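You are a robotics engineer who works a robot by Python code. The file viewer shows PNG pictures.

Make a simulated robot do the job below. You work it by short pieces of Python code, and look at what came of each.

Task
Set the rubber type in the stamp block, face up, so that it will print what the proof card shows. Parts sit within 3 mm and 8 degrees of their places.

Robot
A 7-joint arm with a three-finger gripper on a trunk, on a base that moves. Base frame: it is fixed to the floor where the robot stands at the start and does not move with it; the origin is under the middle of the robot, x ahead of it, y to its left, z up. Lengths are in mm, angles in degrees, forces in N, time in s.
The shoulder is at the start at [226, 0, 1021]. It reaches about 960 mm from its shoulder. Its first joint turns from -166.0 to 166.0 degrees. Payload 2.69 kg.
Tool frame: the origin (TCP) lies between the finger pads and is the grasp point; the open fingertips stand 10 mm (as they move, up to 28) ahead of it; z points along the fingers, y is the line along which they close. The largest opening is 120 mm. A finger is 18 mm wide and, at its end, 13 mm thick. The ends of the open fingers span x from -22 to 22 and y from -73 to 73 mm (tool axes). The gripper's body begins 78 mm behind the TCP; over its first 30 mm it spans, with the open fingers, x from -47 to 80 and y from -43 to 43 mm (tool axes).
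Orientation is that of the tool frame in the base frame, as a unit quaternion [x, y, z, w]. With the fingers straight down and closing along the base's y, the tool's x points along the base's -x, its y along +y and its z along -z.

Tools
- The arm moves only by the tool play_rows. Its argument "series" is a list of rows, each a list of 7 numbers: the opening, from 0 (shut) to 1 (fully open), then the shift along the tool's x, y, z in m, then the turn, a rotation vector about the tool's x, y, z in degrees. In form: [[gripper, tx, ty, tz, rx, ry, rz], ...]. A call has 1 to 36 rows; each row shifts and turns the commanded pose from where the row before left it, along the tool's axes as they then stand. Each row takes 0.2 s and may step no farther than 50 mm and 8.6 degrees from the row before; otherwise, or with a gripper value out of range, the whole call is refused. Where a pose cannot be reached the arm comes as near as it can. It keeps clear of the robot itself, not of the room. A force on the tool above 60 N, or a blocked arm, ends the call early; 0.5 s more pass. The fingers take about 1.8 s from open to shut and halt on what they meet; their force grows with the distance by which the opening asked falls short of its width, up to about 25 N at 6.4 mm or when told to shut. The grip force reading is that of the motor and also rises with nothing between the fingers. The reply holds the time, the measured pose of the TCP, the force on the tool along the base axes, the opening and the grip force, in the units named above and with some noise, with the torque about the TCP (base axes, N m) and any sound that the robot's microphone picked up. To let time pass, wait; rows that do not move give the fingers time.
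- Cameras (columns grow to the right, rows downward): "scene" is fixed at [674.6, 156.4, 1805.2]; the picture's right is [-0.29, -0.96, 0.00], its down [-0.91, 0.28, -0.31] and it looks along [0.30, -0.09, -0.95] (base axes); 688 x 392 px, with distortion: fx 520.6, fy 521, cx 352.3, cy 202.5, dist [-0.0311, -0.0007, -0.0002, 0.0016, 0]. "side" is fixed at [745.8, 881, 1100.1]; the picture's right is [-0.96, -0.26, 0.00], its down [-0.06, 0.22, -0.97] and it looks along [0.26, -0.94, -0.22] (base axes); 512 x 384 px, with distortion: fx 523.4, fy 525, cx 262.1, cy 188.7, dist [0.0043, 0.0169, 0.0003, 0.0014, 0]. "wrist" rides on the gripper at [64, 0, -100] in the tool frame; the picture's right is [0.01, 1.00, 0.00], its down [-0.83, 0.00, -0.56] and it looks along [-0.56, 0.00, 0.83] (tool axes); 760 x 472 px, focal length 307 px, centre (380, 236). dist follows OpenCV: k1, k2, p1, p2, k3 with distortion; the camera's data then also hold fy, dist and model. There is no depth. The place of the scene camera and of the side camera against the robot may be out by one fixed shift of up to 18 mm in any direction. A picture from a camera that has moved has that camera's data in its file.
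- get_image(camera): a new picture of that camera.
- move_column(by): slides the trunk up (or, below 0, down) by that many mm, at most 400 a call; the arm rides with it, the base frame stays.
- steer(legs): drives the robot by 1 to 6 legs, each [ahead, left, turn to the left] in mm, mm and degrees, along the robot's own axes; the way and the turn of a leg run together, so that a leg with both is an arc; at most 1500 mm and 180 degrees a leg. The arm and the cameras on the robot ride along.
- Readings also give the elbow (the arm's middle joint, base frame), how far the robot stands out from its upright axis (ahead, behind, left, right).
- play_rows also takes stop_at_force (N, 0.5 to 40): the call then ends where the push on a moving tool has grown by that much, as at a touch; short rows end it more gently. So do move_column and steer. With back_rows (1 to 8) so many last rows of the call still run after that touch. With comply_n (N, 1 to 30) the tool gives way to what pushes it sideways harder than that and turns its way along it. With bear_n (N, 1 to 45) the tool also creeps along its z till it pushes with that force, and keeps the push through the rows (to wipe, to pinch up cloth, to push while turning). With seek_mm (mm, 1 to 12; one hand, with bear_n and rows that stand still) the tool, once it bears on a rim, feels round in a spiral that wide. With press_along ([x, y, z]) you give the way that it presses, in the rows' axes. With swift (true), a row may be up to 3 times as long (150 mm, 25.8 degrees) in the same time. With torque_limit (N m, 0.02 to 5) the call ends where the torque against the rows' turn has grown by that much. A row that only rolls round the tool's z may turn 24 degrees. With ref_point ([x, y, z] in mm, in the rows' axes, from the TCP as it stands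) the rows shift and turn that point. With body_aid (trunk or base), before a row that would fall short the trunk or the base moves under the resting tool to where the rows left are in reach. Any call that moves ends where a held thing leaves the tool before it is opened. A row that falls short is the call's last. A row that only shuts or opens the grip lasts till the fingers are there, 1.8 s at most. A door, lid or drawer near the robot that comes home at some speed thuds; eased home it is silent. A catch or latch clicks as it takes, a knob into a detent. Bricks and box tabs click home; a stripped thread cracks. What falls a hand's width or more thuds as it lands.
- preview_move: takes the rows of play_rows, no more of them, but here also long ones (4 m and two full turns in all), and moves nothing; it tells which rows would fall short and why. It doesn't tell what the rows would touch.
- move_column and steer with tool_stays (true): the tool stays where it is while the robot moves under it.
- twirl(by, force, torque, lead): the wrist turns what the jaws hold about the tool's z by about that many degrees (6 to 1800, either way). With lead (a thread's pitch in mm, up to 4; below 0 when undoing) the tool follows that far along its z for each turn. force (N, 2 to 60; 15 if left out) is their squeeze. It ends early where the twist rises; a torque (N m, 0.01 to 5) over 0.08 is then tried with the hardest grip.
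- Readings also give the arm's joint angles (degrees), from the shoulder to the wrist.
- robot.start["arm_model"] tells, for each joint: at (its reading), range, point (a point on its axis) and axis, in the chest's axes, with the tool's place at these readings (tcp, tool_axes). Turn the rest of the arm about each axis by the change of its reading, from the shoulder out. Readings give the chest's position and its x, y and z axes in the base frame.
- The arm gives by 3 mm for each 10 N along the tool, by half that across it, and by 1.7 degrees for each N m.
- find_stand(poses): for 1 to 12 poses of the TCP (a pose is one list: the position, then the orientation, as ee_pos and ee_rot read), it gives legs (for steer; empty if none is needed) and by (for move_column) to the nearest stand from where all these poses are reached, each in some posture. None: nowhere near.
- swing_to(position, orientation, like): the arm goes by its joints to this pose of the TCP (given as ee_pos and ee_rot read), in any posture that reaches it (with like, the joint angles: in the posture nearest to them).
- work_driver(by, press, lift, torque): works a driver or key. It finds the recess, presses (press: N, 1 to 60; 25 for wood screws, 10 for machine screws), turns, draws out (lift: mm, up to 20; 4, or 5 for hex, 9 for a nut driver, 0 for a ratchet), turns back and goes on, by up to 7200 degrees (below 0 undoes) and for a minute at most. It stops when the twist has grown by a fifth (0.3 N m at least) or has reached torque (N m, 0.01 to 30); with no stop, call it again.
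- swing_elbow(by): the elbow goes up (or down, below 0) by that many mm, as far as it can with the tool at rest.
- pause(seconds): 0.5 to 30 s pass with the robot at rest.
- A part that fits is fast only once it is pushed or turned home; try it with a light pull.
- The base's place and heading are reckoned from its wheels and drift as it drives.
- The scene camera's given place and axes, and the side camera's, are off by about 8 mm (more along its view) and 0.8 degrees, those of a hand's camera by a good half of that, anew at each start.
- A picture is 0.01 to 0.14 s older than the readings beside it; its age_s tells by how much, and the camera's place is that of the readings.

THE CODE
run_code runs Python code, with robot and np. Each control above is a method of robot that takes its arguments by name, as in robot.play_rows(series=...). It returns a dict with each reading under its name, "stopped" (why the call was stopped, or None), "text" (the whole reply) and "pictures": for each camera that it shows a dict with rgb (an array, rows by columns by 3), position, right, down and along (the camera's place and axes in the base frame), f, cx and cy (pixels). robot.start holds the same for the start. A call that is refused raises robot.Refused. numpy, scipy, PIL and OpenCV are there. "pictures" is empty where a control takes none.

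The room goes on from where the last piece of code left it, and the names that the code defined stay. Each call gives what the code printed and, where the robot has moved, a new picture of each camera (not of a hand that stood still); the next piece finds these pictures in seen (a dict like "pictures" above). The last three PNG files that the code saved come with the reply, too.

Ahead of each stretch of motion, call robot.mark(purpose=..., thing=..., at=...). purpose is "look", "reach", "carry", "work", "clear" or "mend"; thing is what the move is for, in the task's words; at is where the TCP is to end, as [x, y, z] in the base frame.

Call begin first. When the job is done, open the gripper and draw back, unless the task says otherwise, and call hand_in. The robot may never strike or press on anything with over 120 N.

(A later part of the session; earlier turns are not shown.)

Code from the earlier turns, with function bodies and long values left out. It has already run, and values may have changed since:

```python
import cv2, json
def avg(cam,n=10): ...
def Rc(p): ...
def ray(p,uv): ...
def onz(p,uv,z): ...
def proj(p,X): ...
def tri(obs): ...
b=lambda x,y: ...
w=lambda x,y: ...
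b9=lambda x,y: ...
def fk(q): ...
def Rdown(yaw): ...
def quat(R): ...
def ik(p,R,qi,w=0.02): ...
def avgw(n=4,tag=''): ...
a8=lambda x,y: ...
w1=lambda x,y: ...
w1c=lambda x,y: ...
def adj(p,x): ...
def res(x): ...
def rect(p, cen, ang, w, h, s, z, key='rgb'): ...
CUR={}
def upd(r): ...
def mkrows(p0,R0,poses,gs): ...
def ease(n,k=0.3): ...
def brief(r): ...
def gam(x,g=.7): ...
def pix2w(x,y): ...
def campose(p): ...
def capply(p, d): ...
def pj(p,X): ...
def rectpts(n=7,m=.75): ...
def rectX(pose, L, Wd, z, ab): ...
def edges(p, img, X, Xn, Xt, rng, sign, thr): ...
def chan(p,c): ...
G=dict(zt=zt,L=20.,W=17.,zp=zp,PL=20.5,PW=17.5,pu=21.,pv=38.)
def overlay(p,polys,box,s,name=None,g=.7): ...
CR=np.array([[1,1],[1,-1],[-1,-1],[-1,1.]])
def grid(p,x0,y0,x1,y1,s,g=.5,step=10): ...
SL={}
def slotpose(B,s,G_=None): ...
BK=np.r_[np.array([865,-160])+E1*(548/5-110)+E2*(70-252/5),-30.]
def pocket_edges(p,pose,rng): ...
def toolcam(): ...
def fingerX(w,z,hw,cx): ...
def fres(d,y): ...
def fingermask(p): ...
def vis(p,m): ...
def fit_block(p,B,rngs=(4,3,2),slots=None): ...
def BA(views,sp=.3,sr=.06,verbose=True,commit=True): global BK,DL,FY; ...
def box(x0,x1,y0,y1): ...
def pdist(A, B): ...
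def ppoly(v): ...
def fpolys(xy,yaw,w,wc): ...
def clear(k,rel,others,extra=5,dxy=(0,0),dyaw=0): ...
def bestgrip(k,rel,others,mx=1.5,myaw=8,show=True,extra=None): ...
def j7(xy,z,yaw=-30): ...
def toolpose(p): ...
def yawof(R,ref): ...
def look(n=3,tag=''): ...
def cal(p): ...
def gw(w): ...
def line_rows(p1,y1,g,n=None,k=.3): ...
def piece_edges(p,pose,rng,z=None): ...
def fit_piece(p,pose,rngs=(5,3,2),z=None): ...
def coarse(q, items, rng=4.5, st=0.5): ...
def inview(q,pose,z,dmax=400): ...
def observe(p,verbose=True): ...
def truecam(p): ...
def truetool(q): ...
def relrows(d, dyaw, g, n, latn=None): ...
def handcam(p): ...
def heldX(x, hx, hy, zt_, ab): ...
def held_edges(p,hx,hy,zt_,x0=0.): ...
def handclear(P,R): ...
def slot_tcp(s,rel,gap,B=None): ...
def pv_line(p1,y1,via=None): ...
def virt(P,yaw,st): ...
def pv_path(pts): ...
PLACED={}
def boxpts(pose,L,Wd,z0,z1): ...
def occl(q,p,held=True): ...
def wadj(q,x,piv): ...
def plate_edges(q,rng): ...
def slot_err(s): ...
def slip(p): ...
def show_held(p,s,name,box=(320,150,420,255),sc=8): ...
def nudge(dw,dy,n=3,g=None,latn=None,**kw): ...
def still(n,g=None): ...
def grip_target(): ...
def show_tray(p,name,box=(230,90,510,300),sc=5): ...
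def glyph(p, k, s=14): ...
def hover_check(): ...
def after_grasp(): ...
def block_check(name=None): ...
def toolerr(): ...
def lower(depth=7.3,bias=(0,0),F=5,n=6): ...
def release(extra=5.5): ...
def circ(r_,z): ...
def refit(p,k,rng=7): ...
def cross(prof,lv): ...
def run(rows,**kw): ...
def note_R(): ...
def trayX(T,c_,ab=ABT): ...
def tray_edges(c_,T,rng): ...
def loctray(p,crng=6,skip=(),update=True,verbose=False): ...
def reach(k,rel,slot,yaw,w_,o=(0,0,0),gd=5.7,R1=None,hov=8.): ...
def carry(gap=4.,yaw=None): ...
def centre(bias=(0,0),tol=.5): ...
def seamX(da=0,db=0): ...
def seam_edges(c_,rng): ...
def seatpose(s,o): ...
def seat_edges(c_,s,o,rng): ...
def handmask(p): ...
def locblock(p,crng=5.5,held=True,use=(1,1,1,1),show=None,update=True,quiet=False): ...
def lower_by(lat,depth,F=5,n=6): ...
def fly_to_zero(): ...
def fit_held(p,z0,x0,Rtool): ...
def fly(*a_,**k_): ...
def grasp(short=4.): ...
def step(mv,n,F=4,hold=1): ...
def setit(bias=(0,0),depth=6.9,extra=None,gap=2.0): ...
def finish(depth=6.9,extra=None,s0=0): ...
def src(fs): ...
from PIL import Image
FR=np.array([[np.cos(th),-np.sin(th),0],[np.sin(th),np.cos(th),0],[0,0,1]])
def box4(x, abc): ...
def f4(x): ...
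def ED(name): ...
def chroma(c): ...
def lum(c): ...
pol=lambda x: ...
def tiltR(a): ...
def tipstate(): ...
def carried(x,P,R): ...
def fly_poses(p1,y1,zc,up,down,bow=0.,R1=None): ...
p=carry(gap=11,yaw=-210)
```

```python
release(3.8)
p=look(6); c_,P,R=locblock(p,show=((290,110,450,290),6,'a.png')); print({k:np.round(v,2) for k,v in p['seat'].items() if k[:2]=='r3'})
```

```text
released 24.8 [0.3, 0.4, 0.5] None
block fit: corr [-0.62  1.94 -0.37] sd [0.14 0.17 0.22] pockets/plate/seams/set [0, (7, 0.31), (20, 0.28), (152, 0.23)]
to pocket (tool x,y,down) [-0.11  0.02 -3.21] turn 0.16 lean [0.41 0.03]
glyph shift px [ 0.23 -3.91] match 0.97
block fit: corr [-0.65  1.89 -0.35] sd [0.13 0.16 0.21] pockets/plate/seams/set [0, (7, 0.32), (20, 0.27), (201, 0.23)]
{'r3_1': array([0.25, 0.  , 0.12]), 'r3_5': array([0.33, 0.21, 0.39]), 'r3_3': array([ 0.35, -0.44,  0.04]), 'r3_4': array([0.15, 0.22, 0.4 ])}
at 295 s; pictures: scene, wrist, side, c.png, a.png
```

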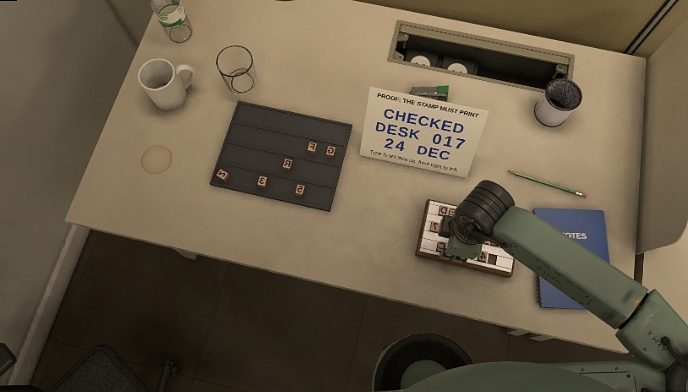

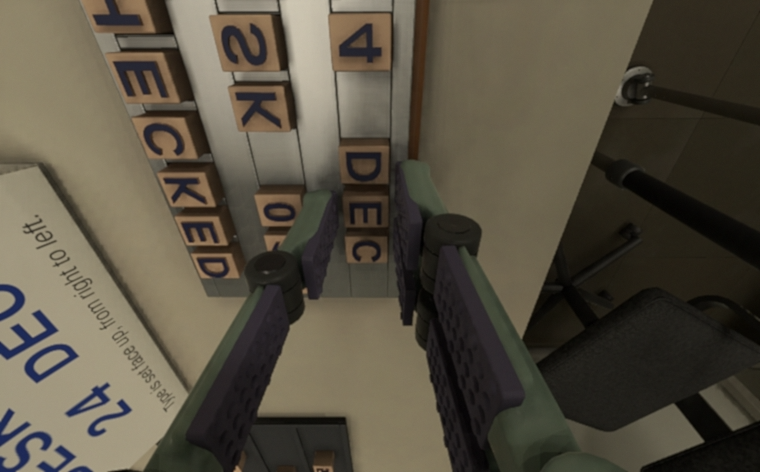

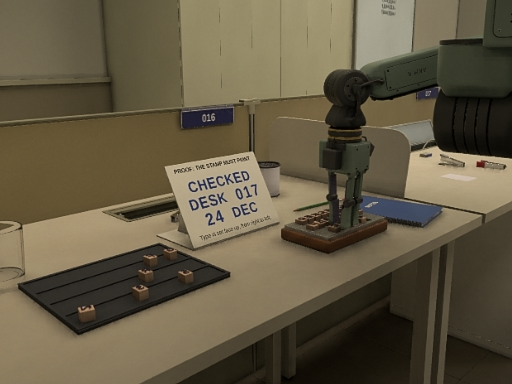

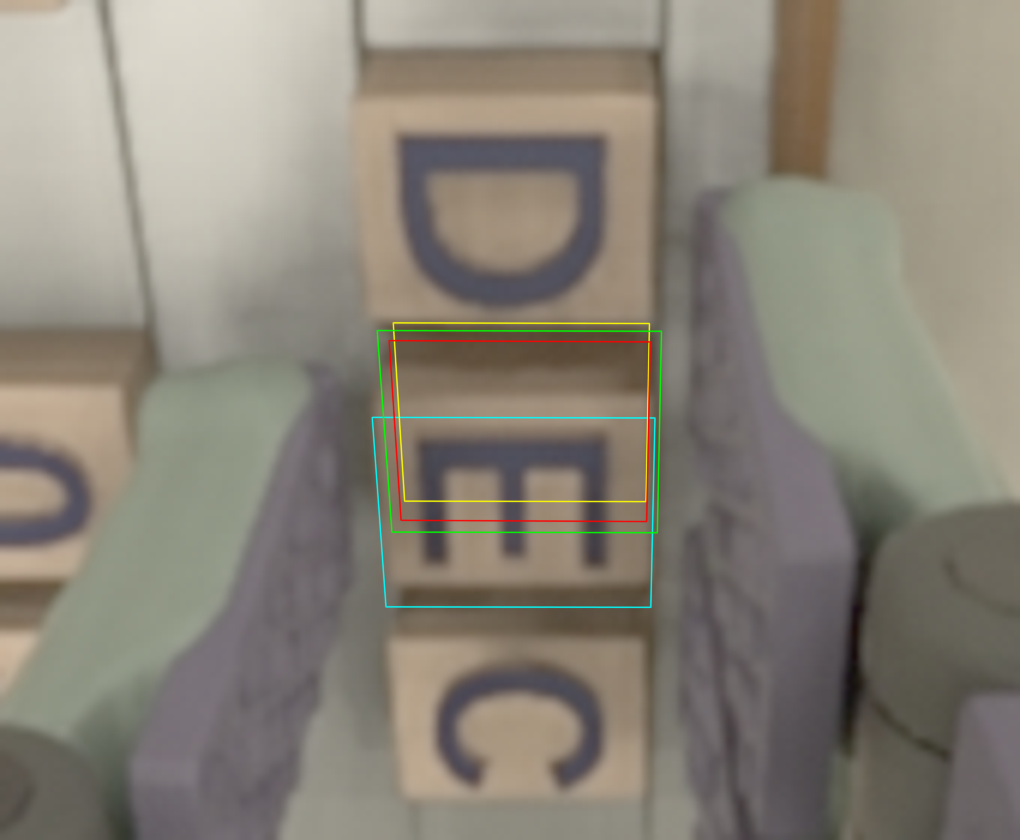

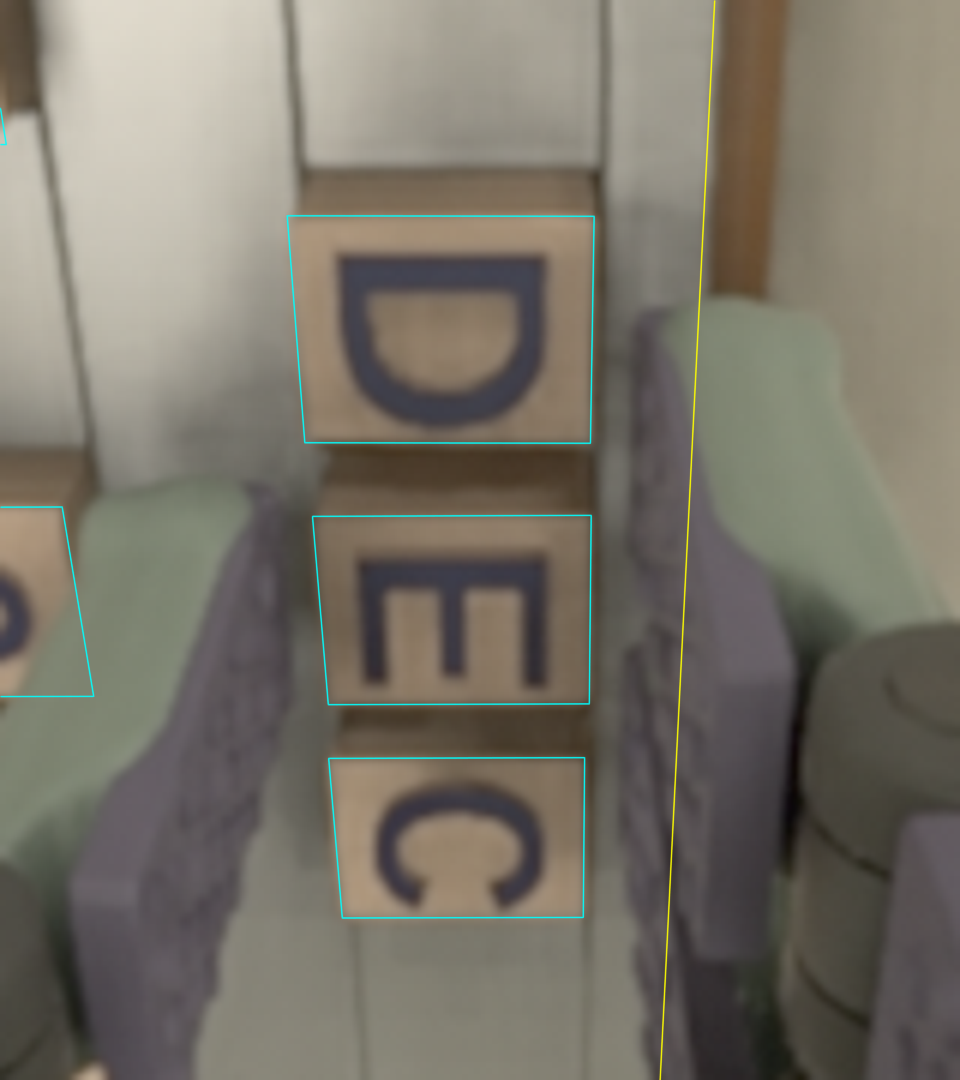

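```python
p=reach('2',0,'r3_0',-137,26,gd=5.2)
```

```text
fly rows 23 bow 0 clear 116 max step 41 5.8 every row is in reach
{'t': 299.9, 'stopped': None, 'ee_pos': [1161.1, 292.8, 811.3], 'wrist_force': [0.4, -0.3, -0.2], 'grip_width': 26.8, 'gripper_force': 0.1, 'joint angles': [7.0, 101.6, -98.3, 88.0, -78.2, 82.0, 114.4], 'elbow': [987.8, -24.1, 1088.7]}
tray fit: corr [-1.05  1.89  0.82 -0.03 -0.01  0.08] sd [0.23 0.21 0.3 ] rim 21 0.12 pieces {'3': 0.1, '2': 0.1}
to grasp (tool axes) [-1.3   0.03 18.39] turn 0.36 seen True lean [0.34 0.2 ]
clearances {'2': 3.4}
at 300 s; pictures: scene, wrist, side, a.png
```

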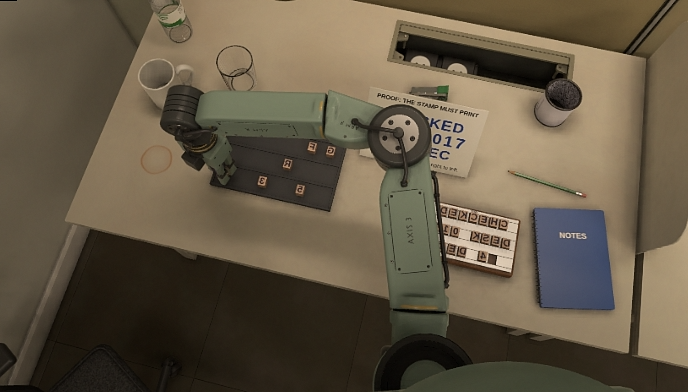

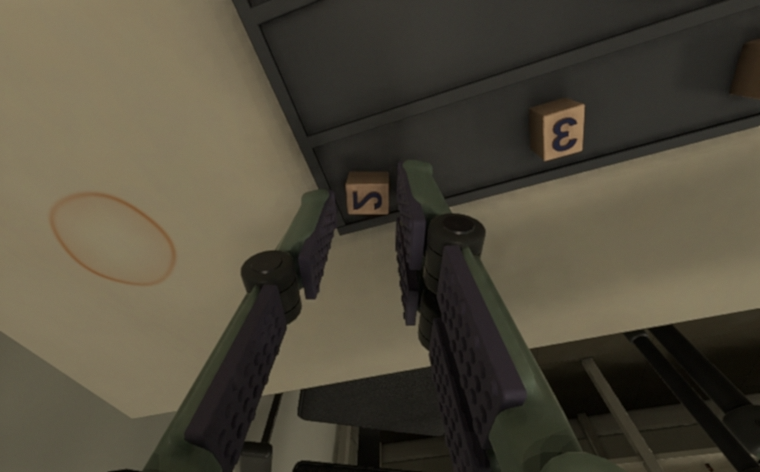

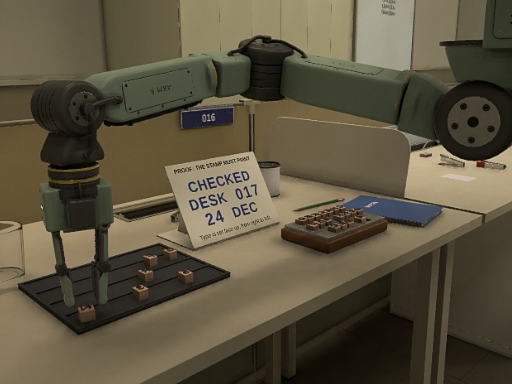

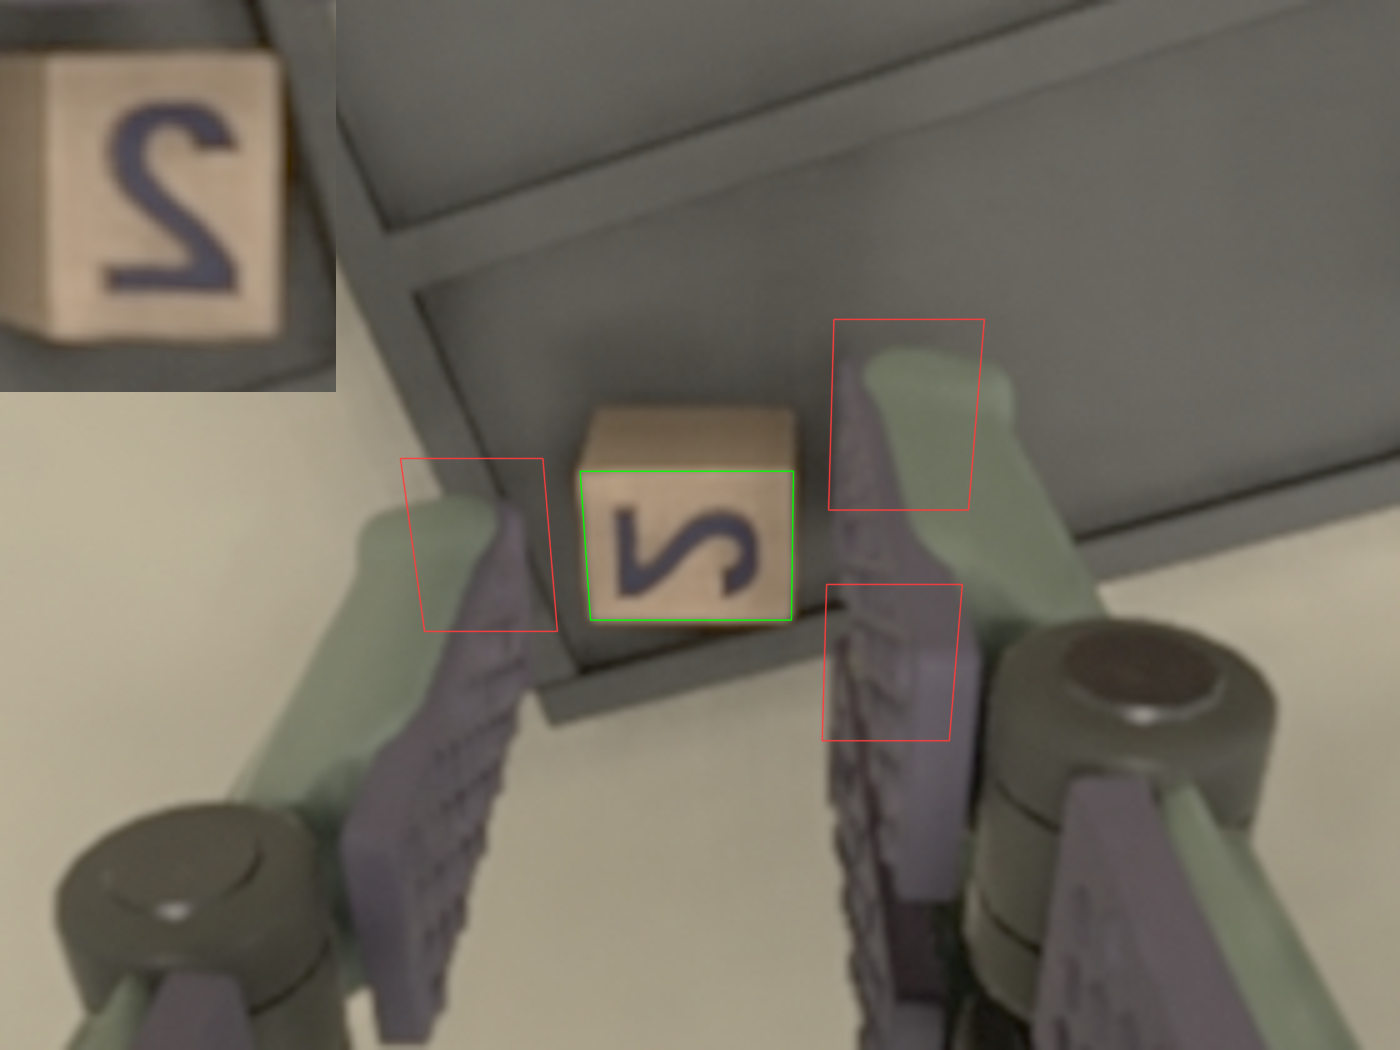

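```python
grasp(); p=carry(gap=11,yaw=-30); print(toolerr()); print({k:np.round(v,2) for k,v in p['seat'].items() if k[:2]=='r3'})
```

```text
{'t': 301.9, 'stopped': None, 'ee_pos': [1159.3, 295.4, 792.7], 'wrist_force': [0.1, -0.2, 0.4], 'grip_width': 19.8, 'gripper_force': 12.1, 'joint angles': [6.7, 100.3, -99.6, 88.2, -79.5, 80.5, 114.4], 'elbow': [989.0, -22.8, 1078.3]}
tray fit: corr [-0.53  0.45  0.64 -0.04 -0.02 -0.03] sd [0.31 0.19 0.29] rim 21 0.11 pieces {'3': 0.1}
held x,turn [ 0.83 -0.37] expected x 0.71 z 21.80 tilt -0.02 edge resid [(-0.26, 9), (-0.31, 9), (-0.15, 9)]
piece was at [ 0.71  0.47 21.8 ]
descent error (base) [-0.01  0.79 -0.5 ]
fly rows 26 bow 0 clear 114 max step 40 7.1 every row is in reach
{'t': 307.2, 'stopped': None, 'ee_pos': [818.5, -193.5, 823.6], 'wrist_force': [-0.6, -0.2, -0.5], 'grip_width': 19.8, 'gripper_force': 11.5, 'joint angles': [113.5, 90.0, -82.5, 140.6, -84.2, 94.4, -44.4], 'elbow': [460.7, -253.6, 1029.0]}
block fit: corr [-2.75 -0.33 -0.61] sd [0.14 0.2  0.24] pockets/plate/seams/set [0, (10, 0.2), (14, 0.4), (105, 0.25)]
to pocket (tool x,y,down) [ 0.95 -1.79  6.15] turn 0.15 lean [0.33 0.21]
glyph shift px [-0.03 -0.24] match 0.97
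[ 0.95 -1.79  6.15]
{'r3_1': array([-0.  ,  0.09,  0.64]), 'r3_3': array([-0.  ,  0.13, -0.  ])}
at 307 s; pictures: scene, wrist, side, a.png
```

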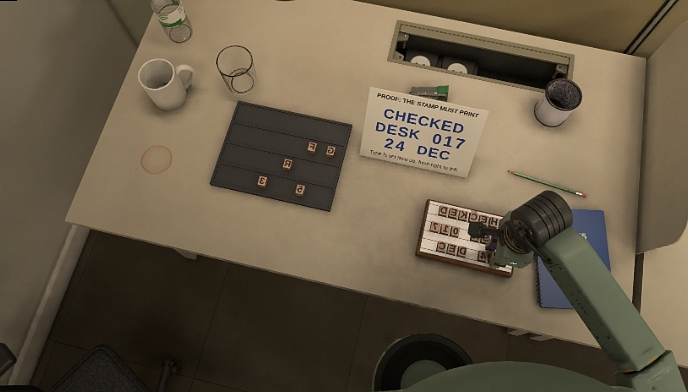

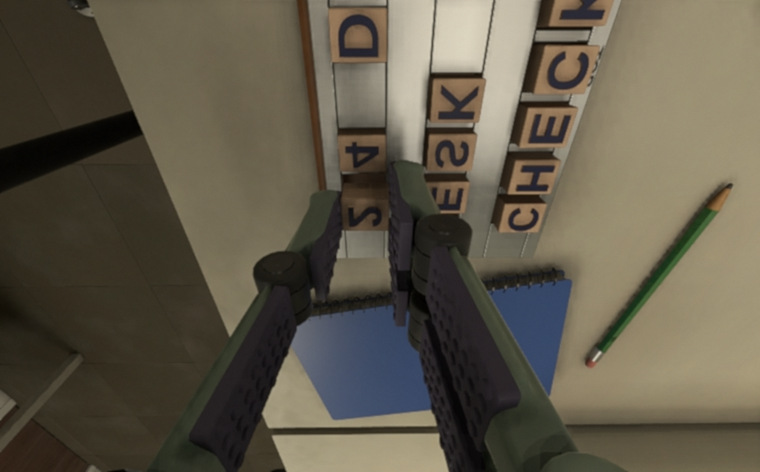

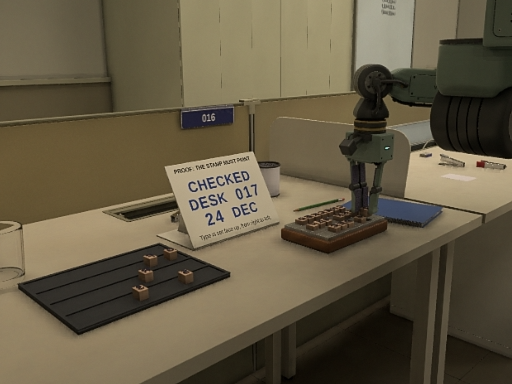

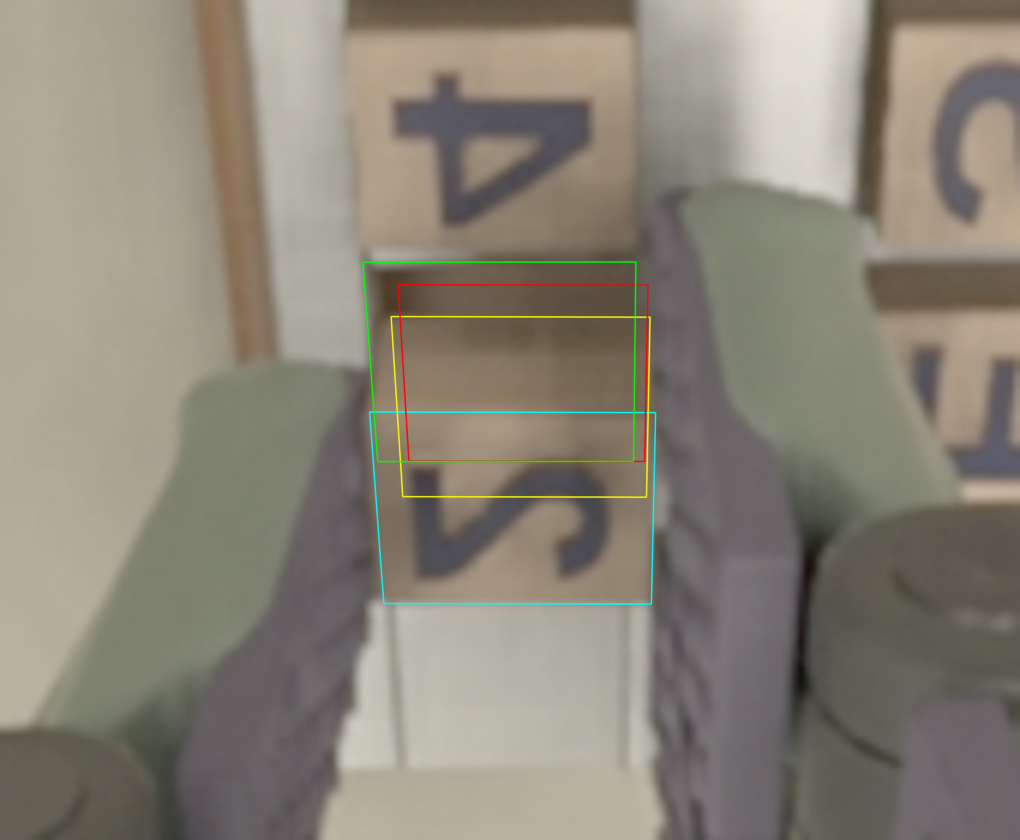

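```python
setit((.1,.15))
```

```text
block fit: corr [-1.23  0.31 -0.3 ] sd [0.13 0.18 0.23] pockets/plate/seams/set [0, (10, 0.21), (15, 0.41), (118, 0.25)]
to pocket (tool x,y,down) [-0.25 -0.44  1.34] turn 0.12 lean [0.41 0.18]
glyph shift px [-0.01 -0.32] match 0.97
asked [ 0.8  -1.64  4.15] then [-0.25 -0.18]
{'t': 309.3, 'stopped': None, 'ee_pos': [816.9, -191.2, 815.5], 'wrist_force': [-0.1, 0.6, -0.3], 'grip_width': 19.8, 'gripper_force': 11.9, 'joint angles': [113.8, 89.4, -83.9, 141.2, -85.6, 93.9, -44.2], 'elbow': [459.9, -255.2, 1022.3]}
block fit: corr [-2.68  0.01 -0.3 ] sd [0.13 0.18 0.22] pockets/plate/seams/set [0, (9, 0.16), (16, 0.37), (119, 0.2)]
to pocket (tool x,y,down) [-0.07  0.32 -1.97] turn 0.15 lean [0.4  0.23]
glyph shift px [-0.02 -0.32] match 0.97
{'t': 310.3, 'stopped': None, 'ee_pos': [817.8, -192.1, 811.9], 'wrist_force': [1.5, -1.2, 1.2], 'grip_width': 19.8, 'gripper_force': 12.4, 'joint angles': [114.0, 89.1, -84.7, 141.3, -86.5, 93.5, -44.2], 'elbow': [457.0, -253.7, 1016.9]}
block fit: corr [-2.6  -0.92 -0.37] sd [0.12 0.17 0.21] pockets/plate/seams/set [0, (9, 0.18), (15, 0.38), (128, 0.26)]
to pocket (tool x,y,down) [ 0.19  0.1  -6.56] turn 0.20 lean [0.52 0.08]
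glyph shift px [-0.01 -0.35] match 0.97
released 24.9 [-0.1, 0.4, 0.2] None
block fit: corr [-1.26 -1.81 -0.66] sd [0.11 0.16 0.2 ] pockets/plate/seams/set [0, (10, 0.21), (16, 0.35), (124, 0.21)]
to pocket (tool x,y,down) [ 0.29  1.33 -7.63] turn 0.19 lean [0.59 0.09]
glyph shift px [ 3.21 -0.92] match 0.97
at 311 s; pictures: scene, wrist, side, b.png, c.png
```

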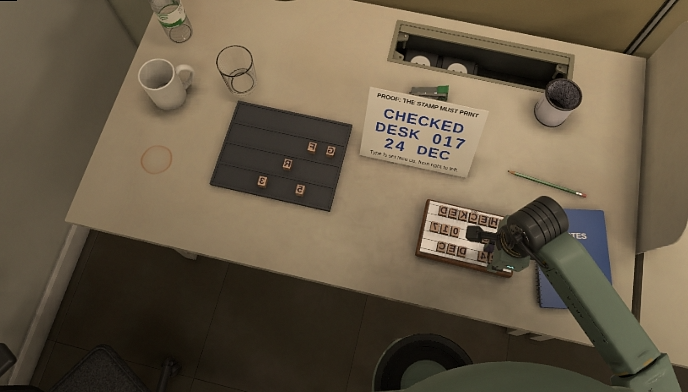

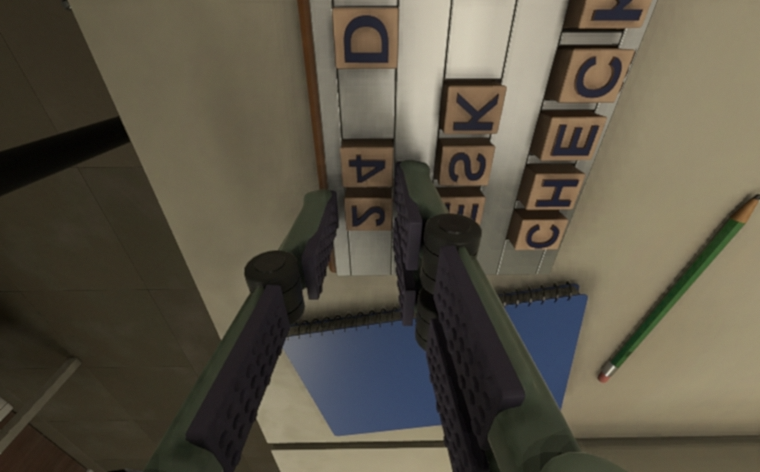

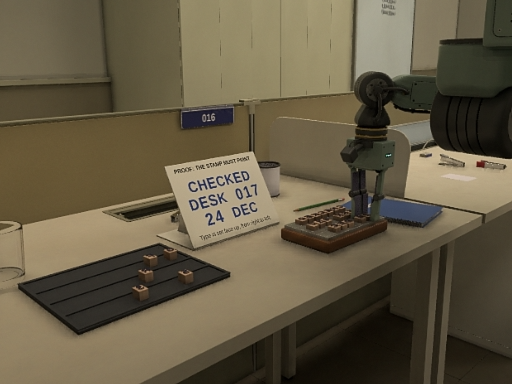

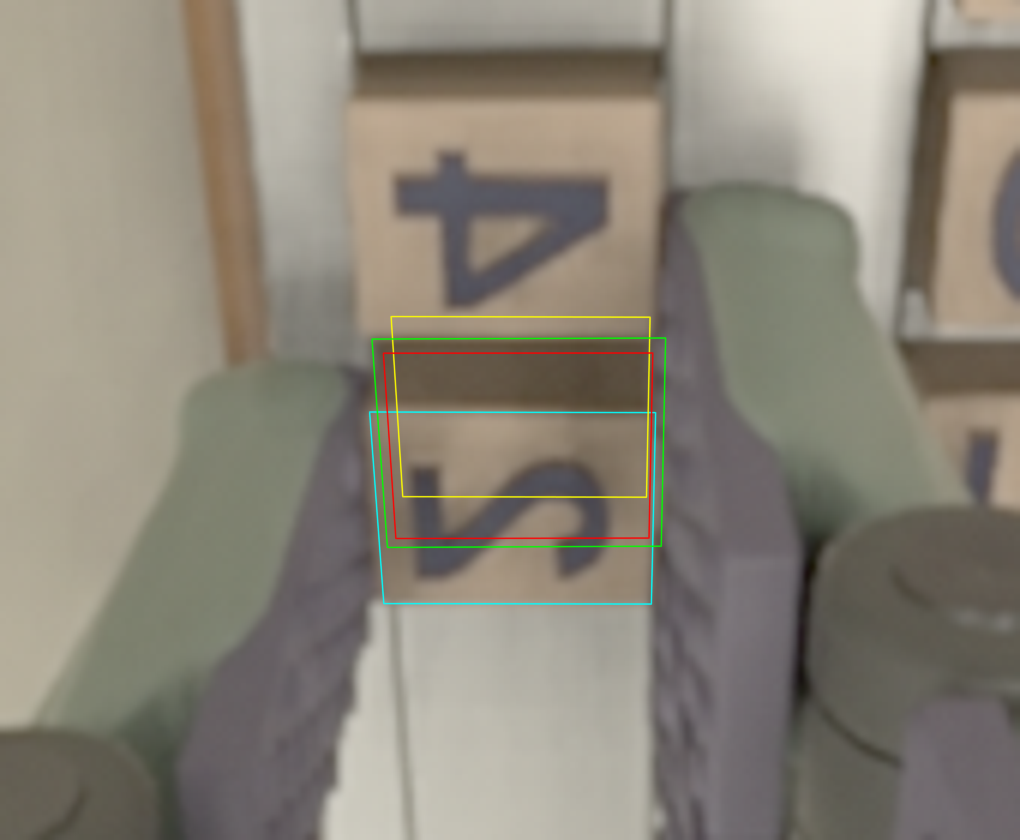

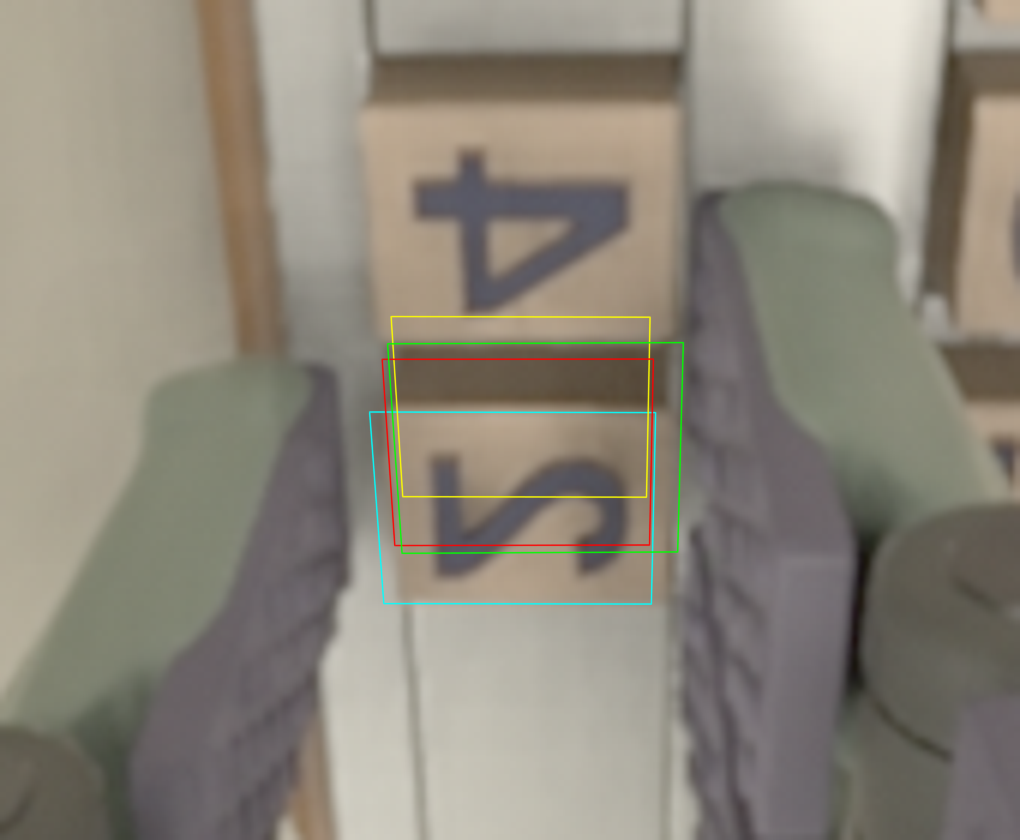

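```python
OB=np.r_[BK[:2],G['zp']]
tg=OB+FR@[-22,105,0]; tg[2]=905
P0=CUR['p'].copy(); R0=CUR['R'].copy()
n=8; s=ease(n,.35); zs_=np.sin(np.linspace(0,1,n+1)[1:]*np.pi/2)
pp=[P0+[0,0,5],P0+[0,0,17]]+[np.r_[P0[:2]+(tg-P0)[:2]*a,P0[2]+17+(tg[2]-P0[2]-17)*b] for a,b in zip(s,zs_)]
poses=[(q,R0) for q in pp]; gs=[CUR['g']]*3+[1.]*(len(pp)-3)
rows=mkrows(P0,R0,poses,gs)+still(2,1.)
print(np.round((np.array(pp)-OB)@FR),[round(handclear(*q)) for q in poses]); pv=robot.preview_move(series=rows)['text']; print(pv)
```

```text
[[-40. -54.  35.]
 [-40. -54.  47.]
 [-39. -47.  62.]
 [-37. -27.  77.]
 [-34.  -1.  90.]
 [-31.  26. 102.]
 [-28.  52. 112.]
 [-25.  78. 119.]
 [-23.  98. 124.]
 [-22. 105. 125.]] [157, 159, 160, 159, 160, 163, 165, 167, 167, 167]
every row is in reach
at 311 s; pictures: scene, wrist, side
```

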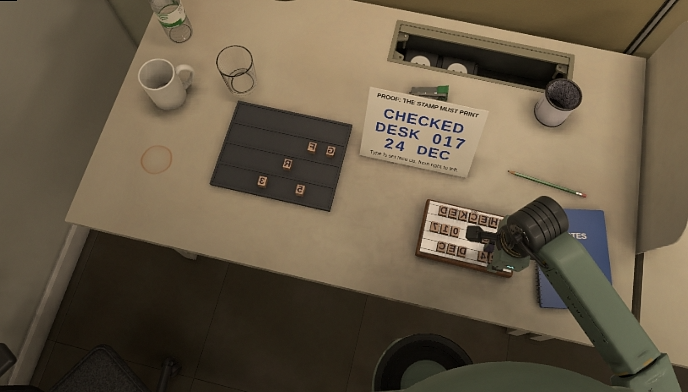

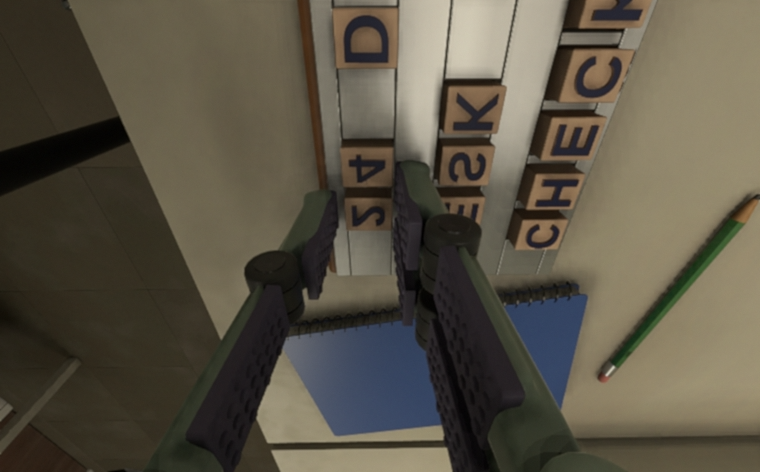

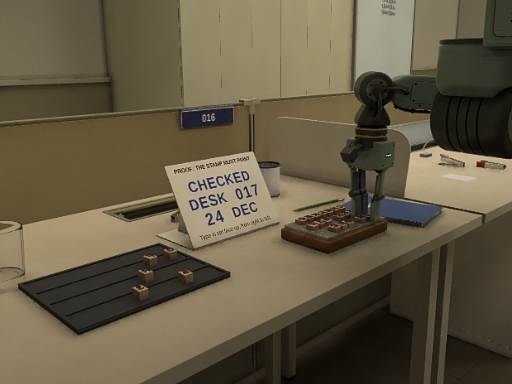

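```python
tg=OB+FR@[-15,60,0]; tg[2]=905
pp=[P0+[0,0,5],P0+[0,0,18]]+[np.r_[P0[:2]+(tg-P0)[:2]*a,P0[2]+18+(tg[2]-P0[2]-18)*b] for a,b in zip(s,zs_)]
poses=[(q,R0) for q in pp]; rows=mkrows(P0,R0,poses,gs)+still(2,1.)
assert robot.preview_move(series=rows)['text'].startswith('every row')
robot.mark(purpose="clear",thing="stamp block",at=[float(v) for v in tg])
r=run(rows); print(brief(r))
p=look(10)
im=Image.fromarray(gam(p['rgbf'],.7)); im.resize((1520,944),Image.LANCZOS).save('a.png')
sv=avg('side',10); Image.fromarray(gam(sv['rgbf'],.7)).crop((270,190,400,262)).resize((1300,720),Image.BICUBIC).save('b.png')
```

```text
{'t': 313.4, 'stopped': None, 'ee_pos': [896.0, -107.7, 908.9], 'wrist_force': [1.1, -0.8, 0.3], 'grip_width': 120.1, 'gripper_force': 0.1, 'joint angles': [93.0, 100.5, -70.5, 137.6, -68.2, 94.4, -24.3], 'elbow': [581.2, -292.3, 1099.2]}
at 313 s; pictures: scene, wrist, side, a.png, b.png
```

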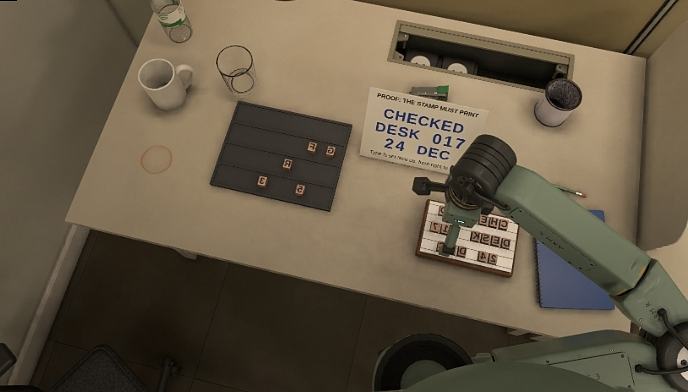

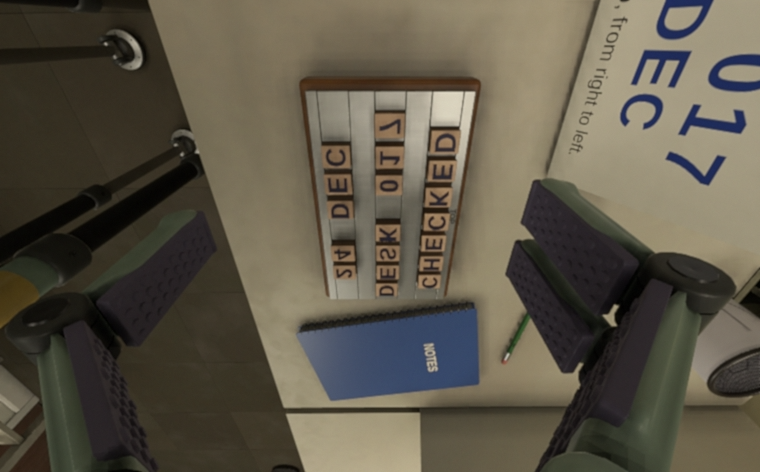

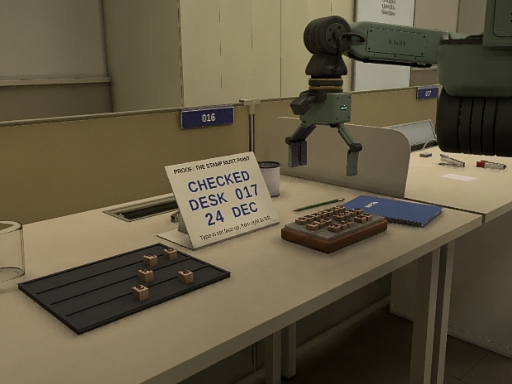

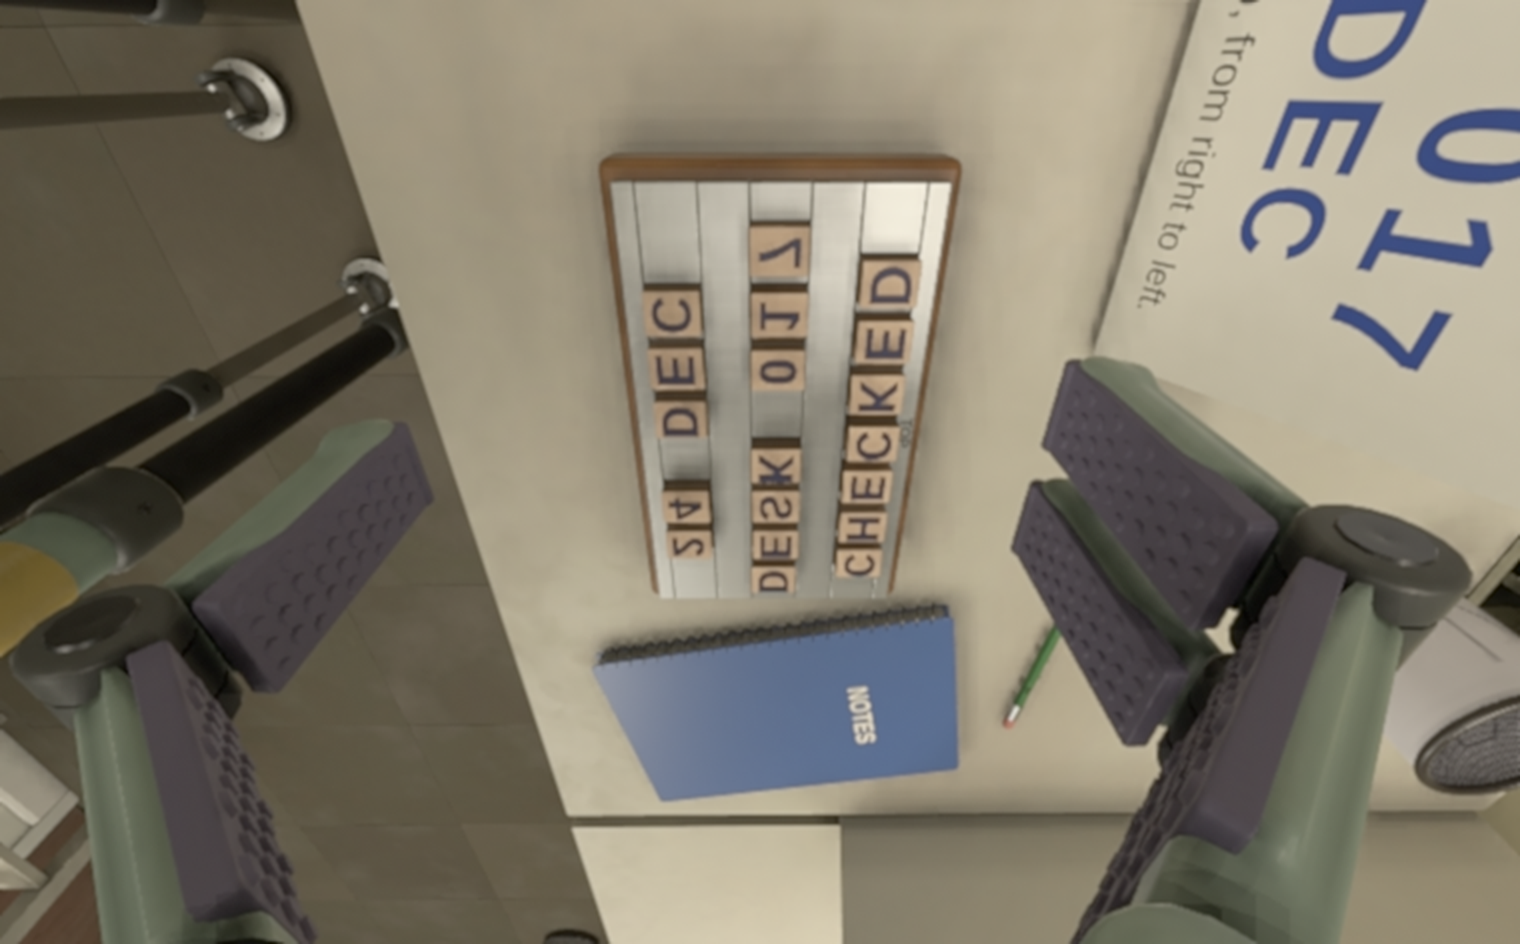

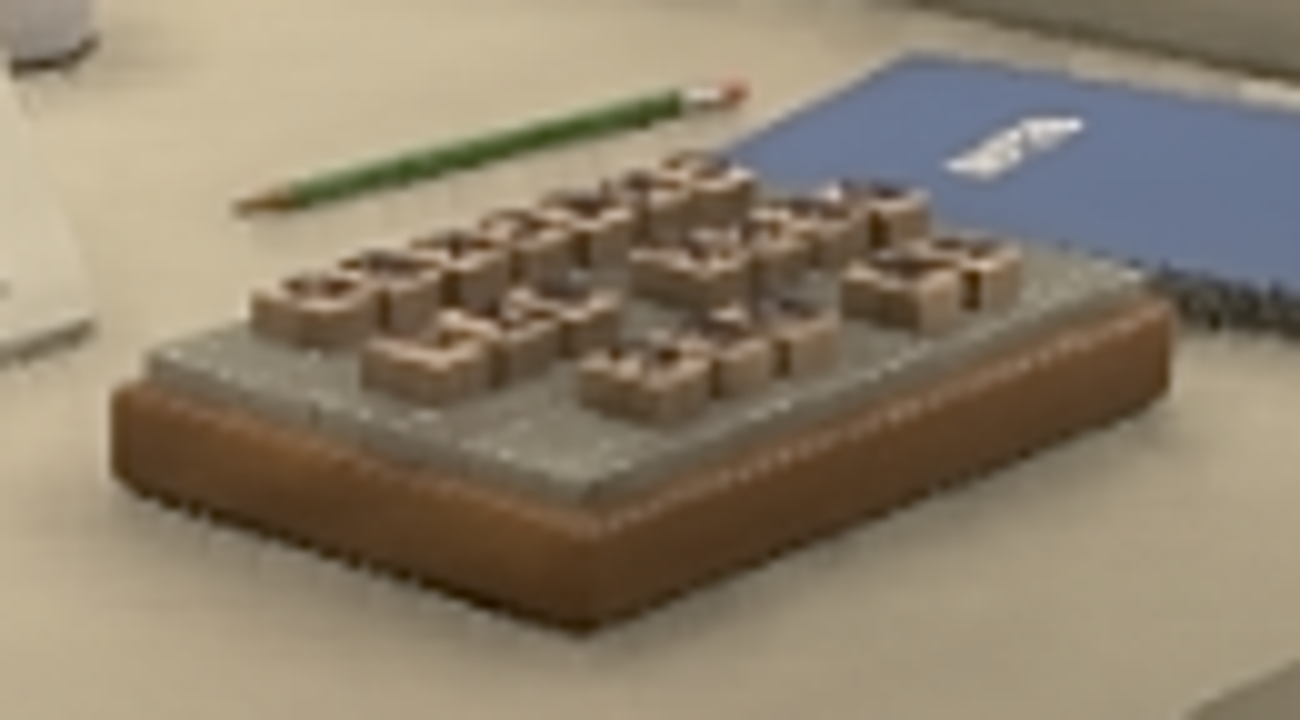

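```python
c_,P,R=locblock(p,held=False,show=((280,60,500,320),4,'b.png'))
print({k:np.round(v,1).tolist() for k,v in sorted(p['seat'].items())},len(p['seat']),len(PLACED))
S=7; uu,vv=np.meshgrid(np.arange(-100,100,1/S),np.arange(62,-62,-1/S))   # u = left (mirror view), v = far
X=OB+np.c_[vv.ravel(),uu.ravel(),np.full(uu.size,G['h']-G['d']+.8)]@FR.T
u=pj(c_,X).astype(np.float32).reshape(*uu.shape,2)
im=cv2.remap(gam(p['rgbf'],.7),u[...,0],u[...,1],cv2.INTER_CUBIC)
for s_k in SL:
    q=(rectX(slotpose(BK,s_k),20,16,0,CR)-OB)@FR; cv2.polylines(im,[np.round(np.c_[(q[:,1]+100)*S,(62-q[:,0])*S]).astype(np.int32)],True,(0,255,0),1)
Image.fromarray(im).save('a.png')
```

```text
block fit: corr [-1.3  -1.16  0.94] sd [0.3  0.24 0.24] pockets/plate/seams/set [0, (83, 0.1), (37, 0.23), (65, 0.41)]
{'r1_6': [-0.0, -0.2, 0.0], 'r2_6': [0.4, -0.3, 0.2], 'r2_7': [0.0, 0.3, -0.0], 'r3_5': [-0.0, -0.1, 0.2]} 4 19
at 313 s; pictures: b.png, a.png
```

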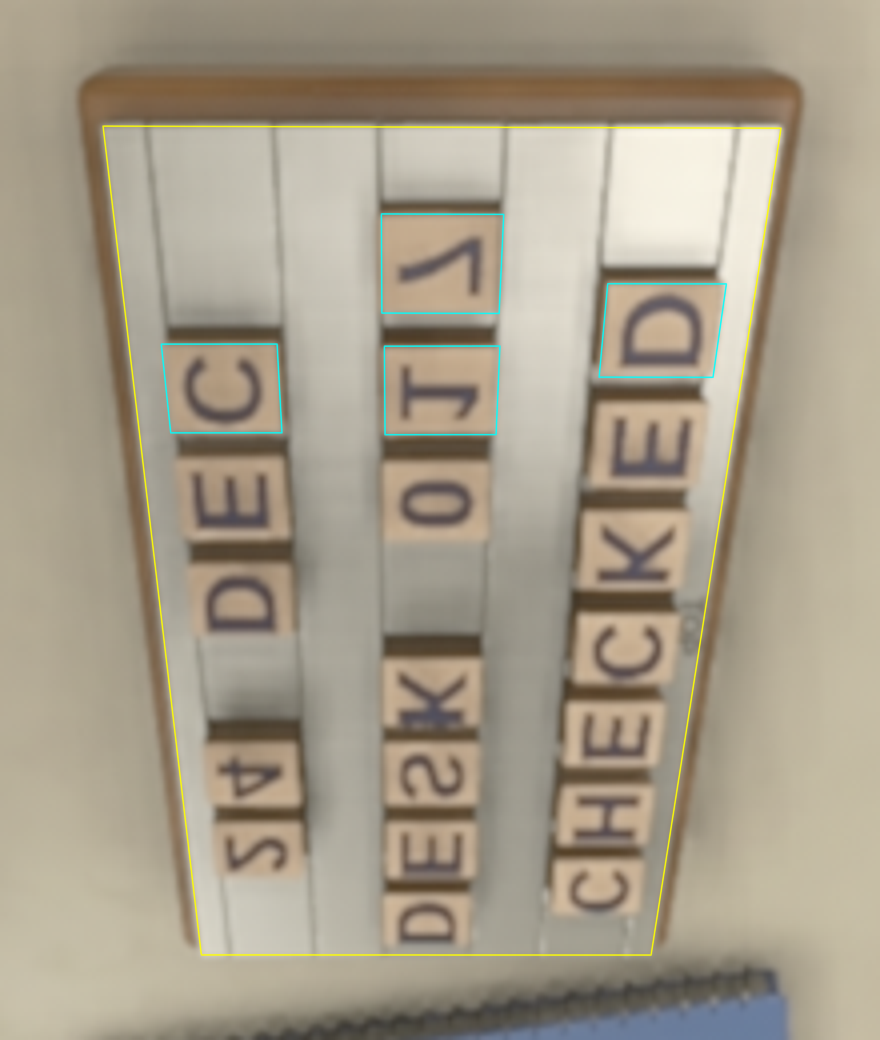

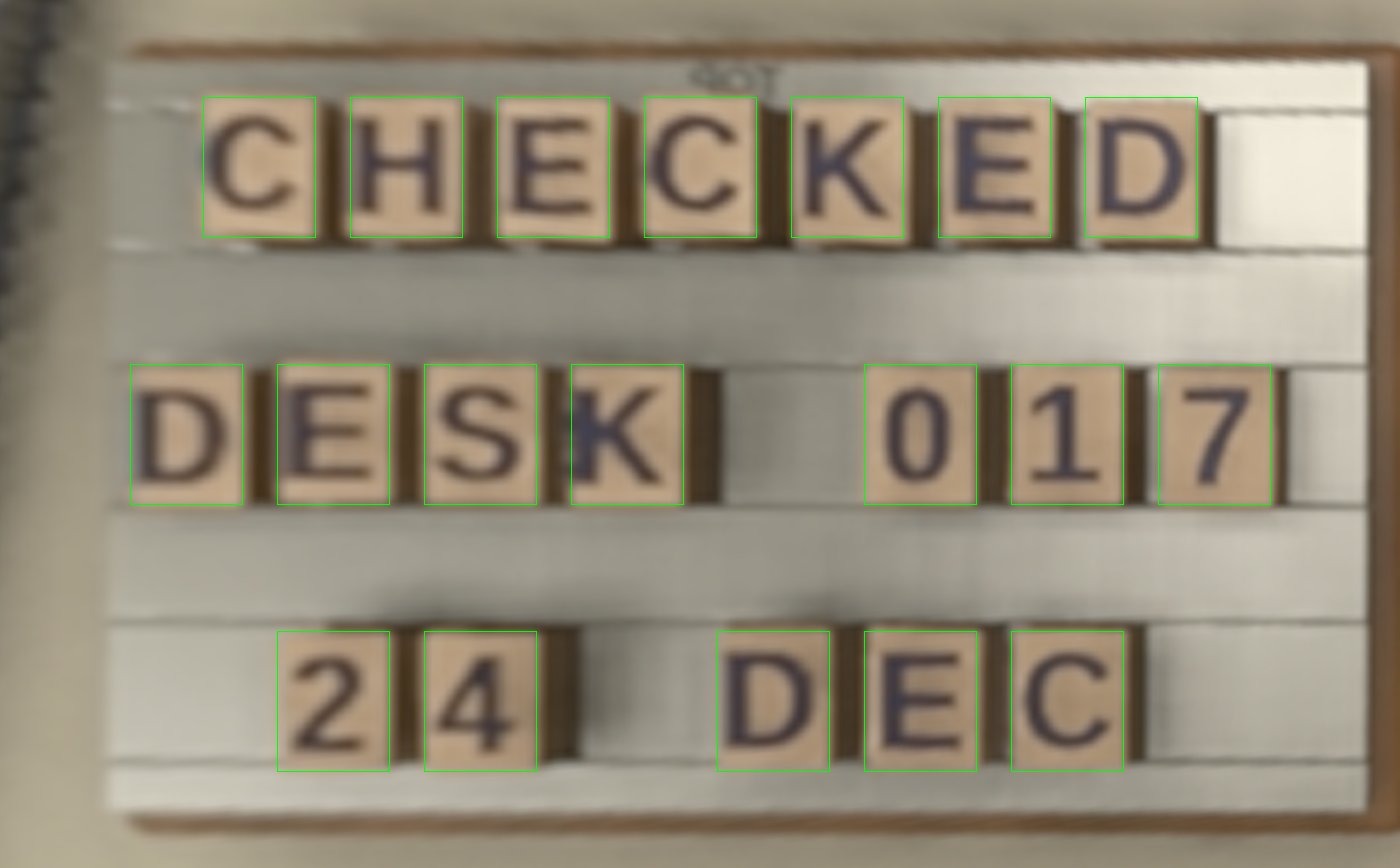

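Request:
hand_in()

```text
Handed in.
```

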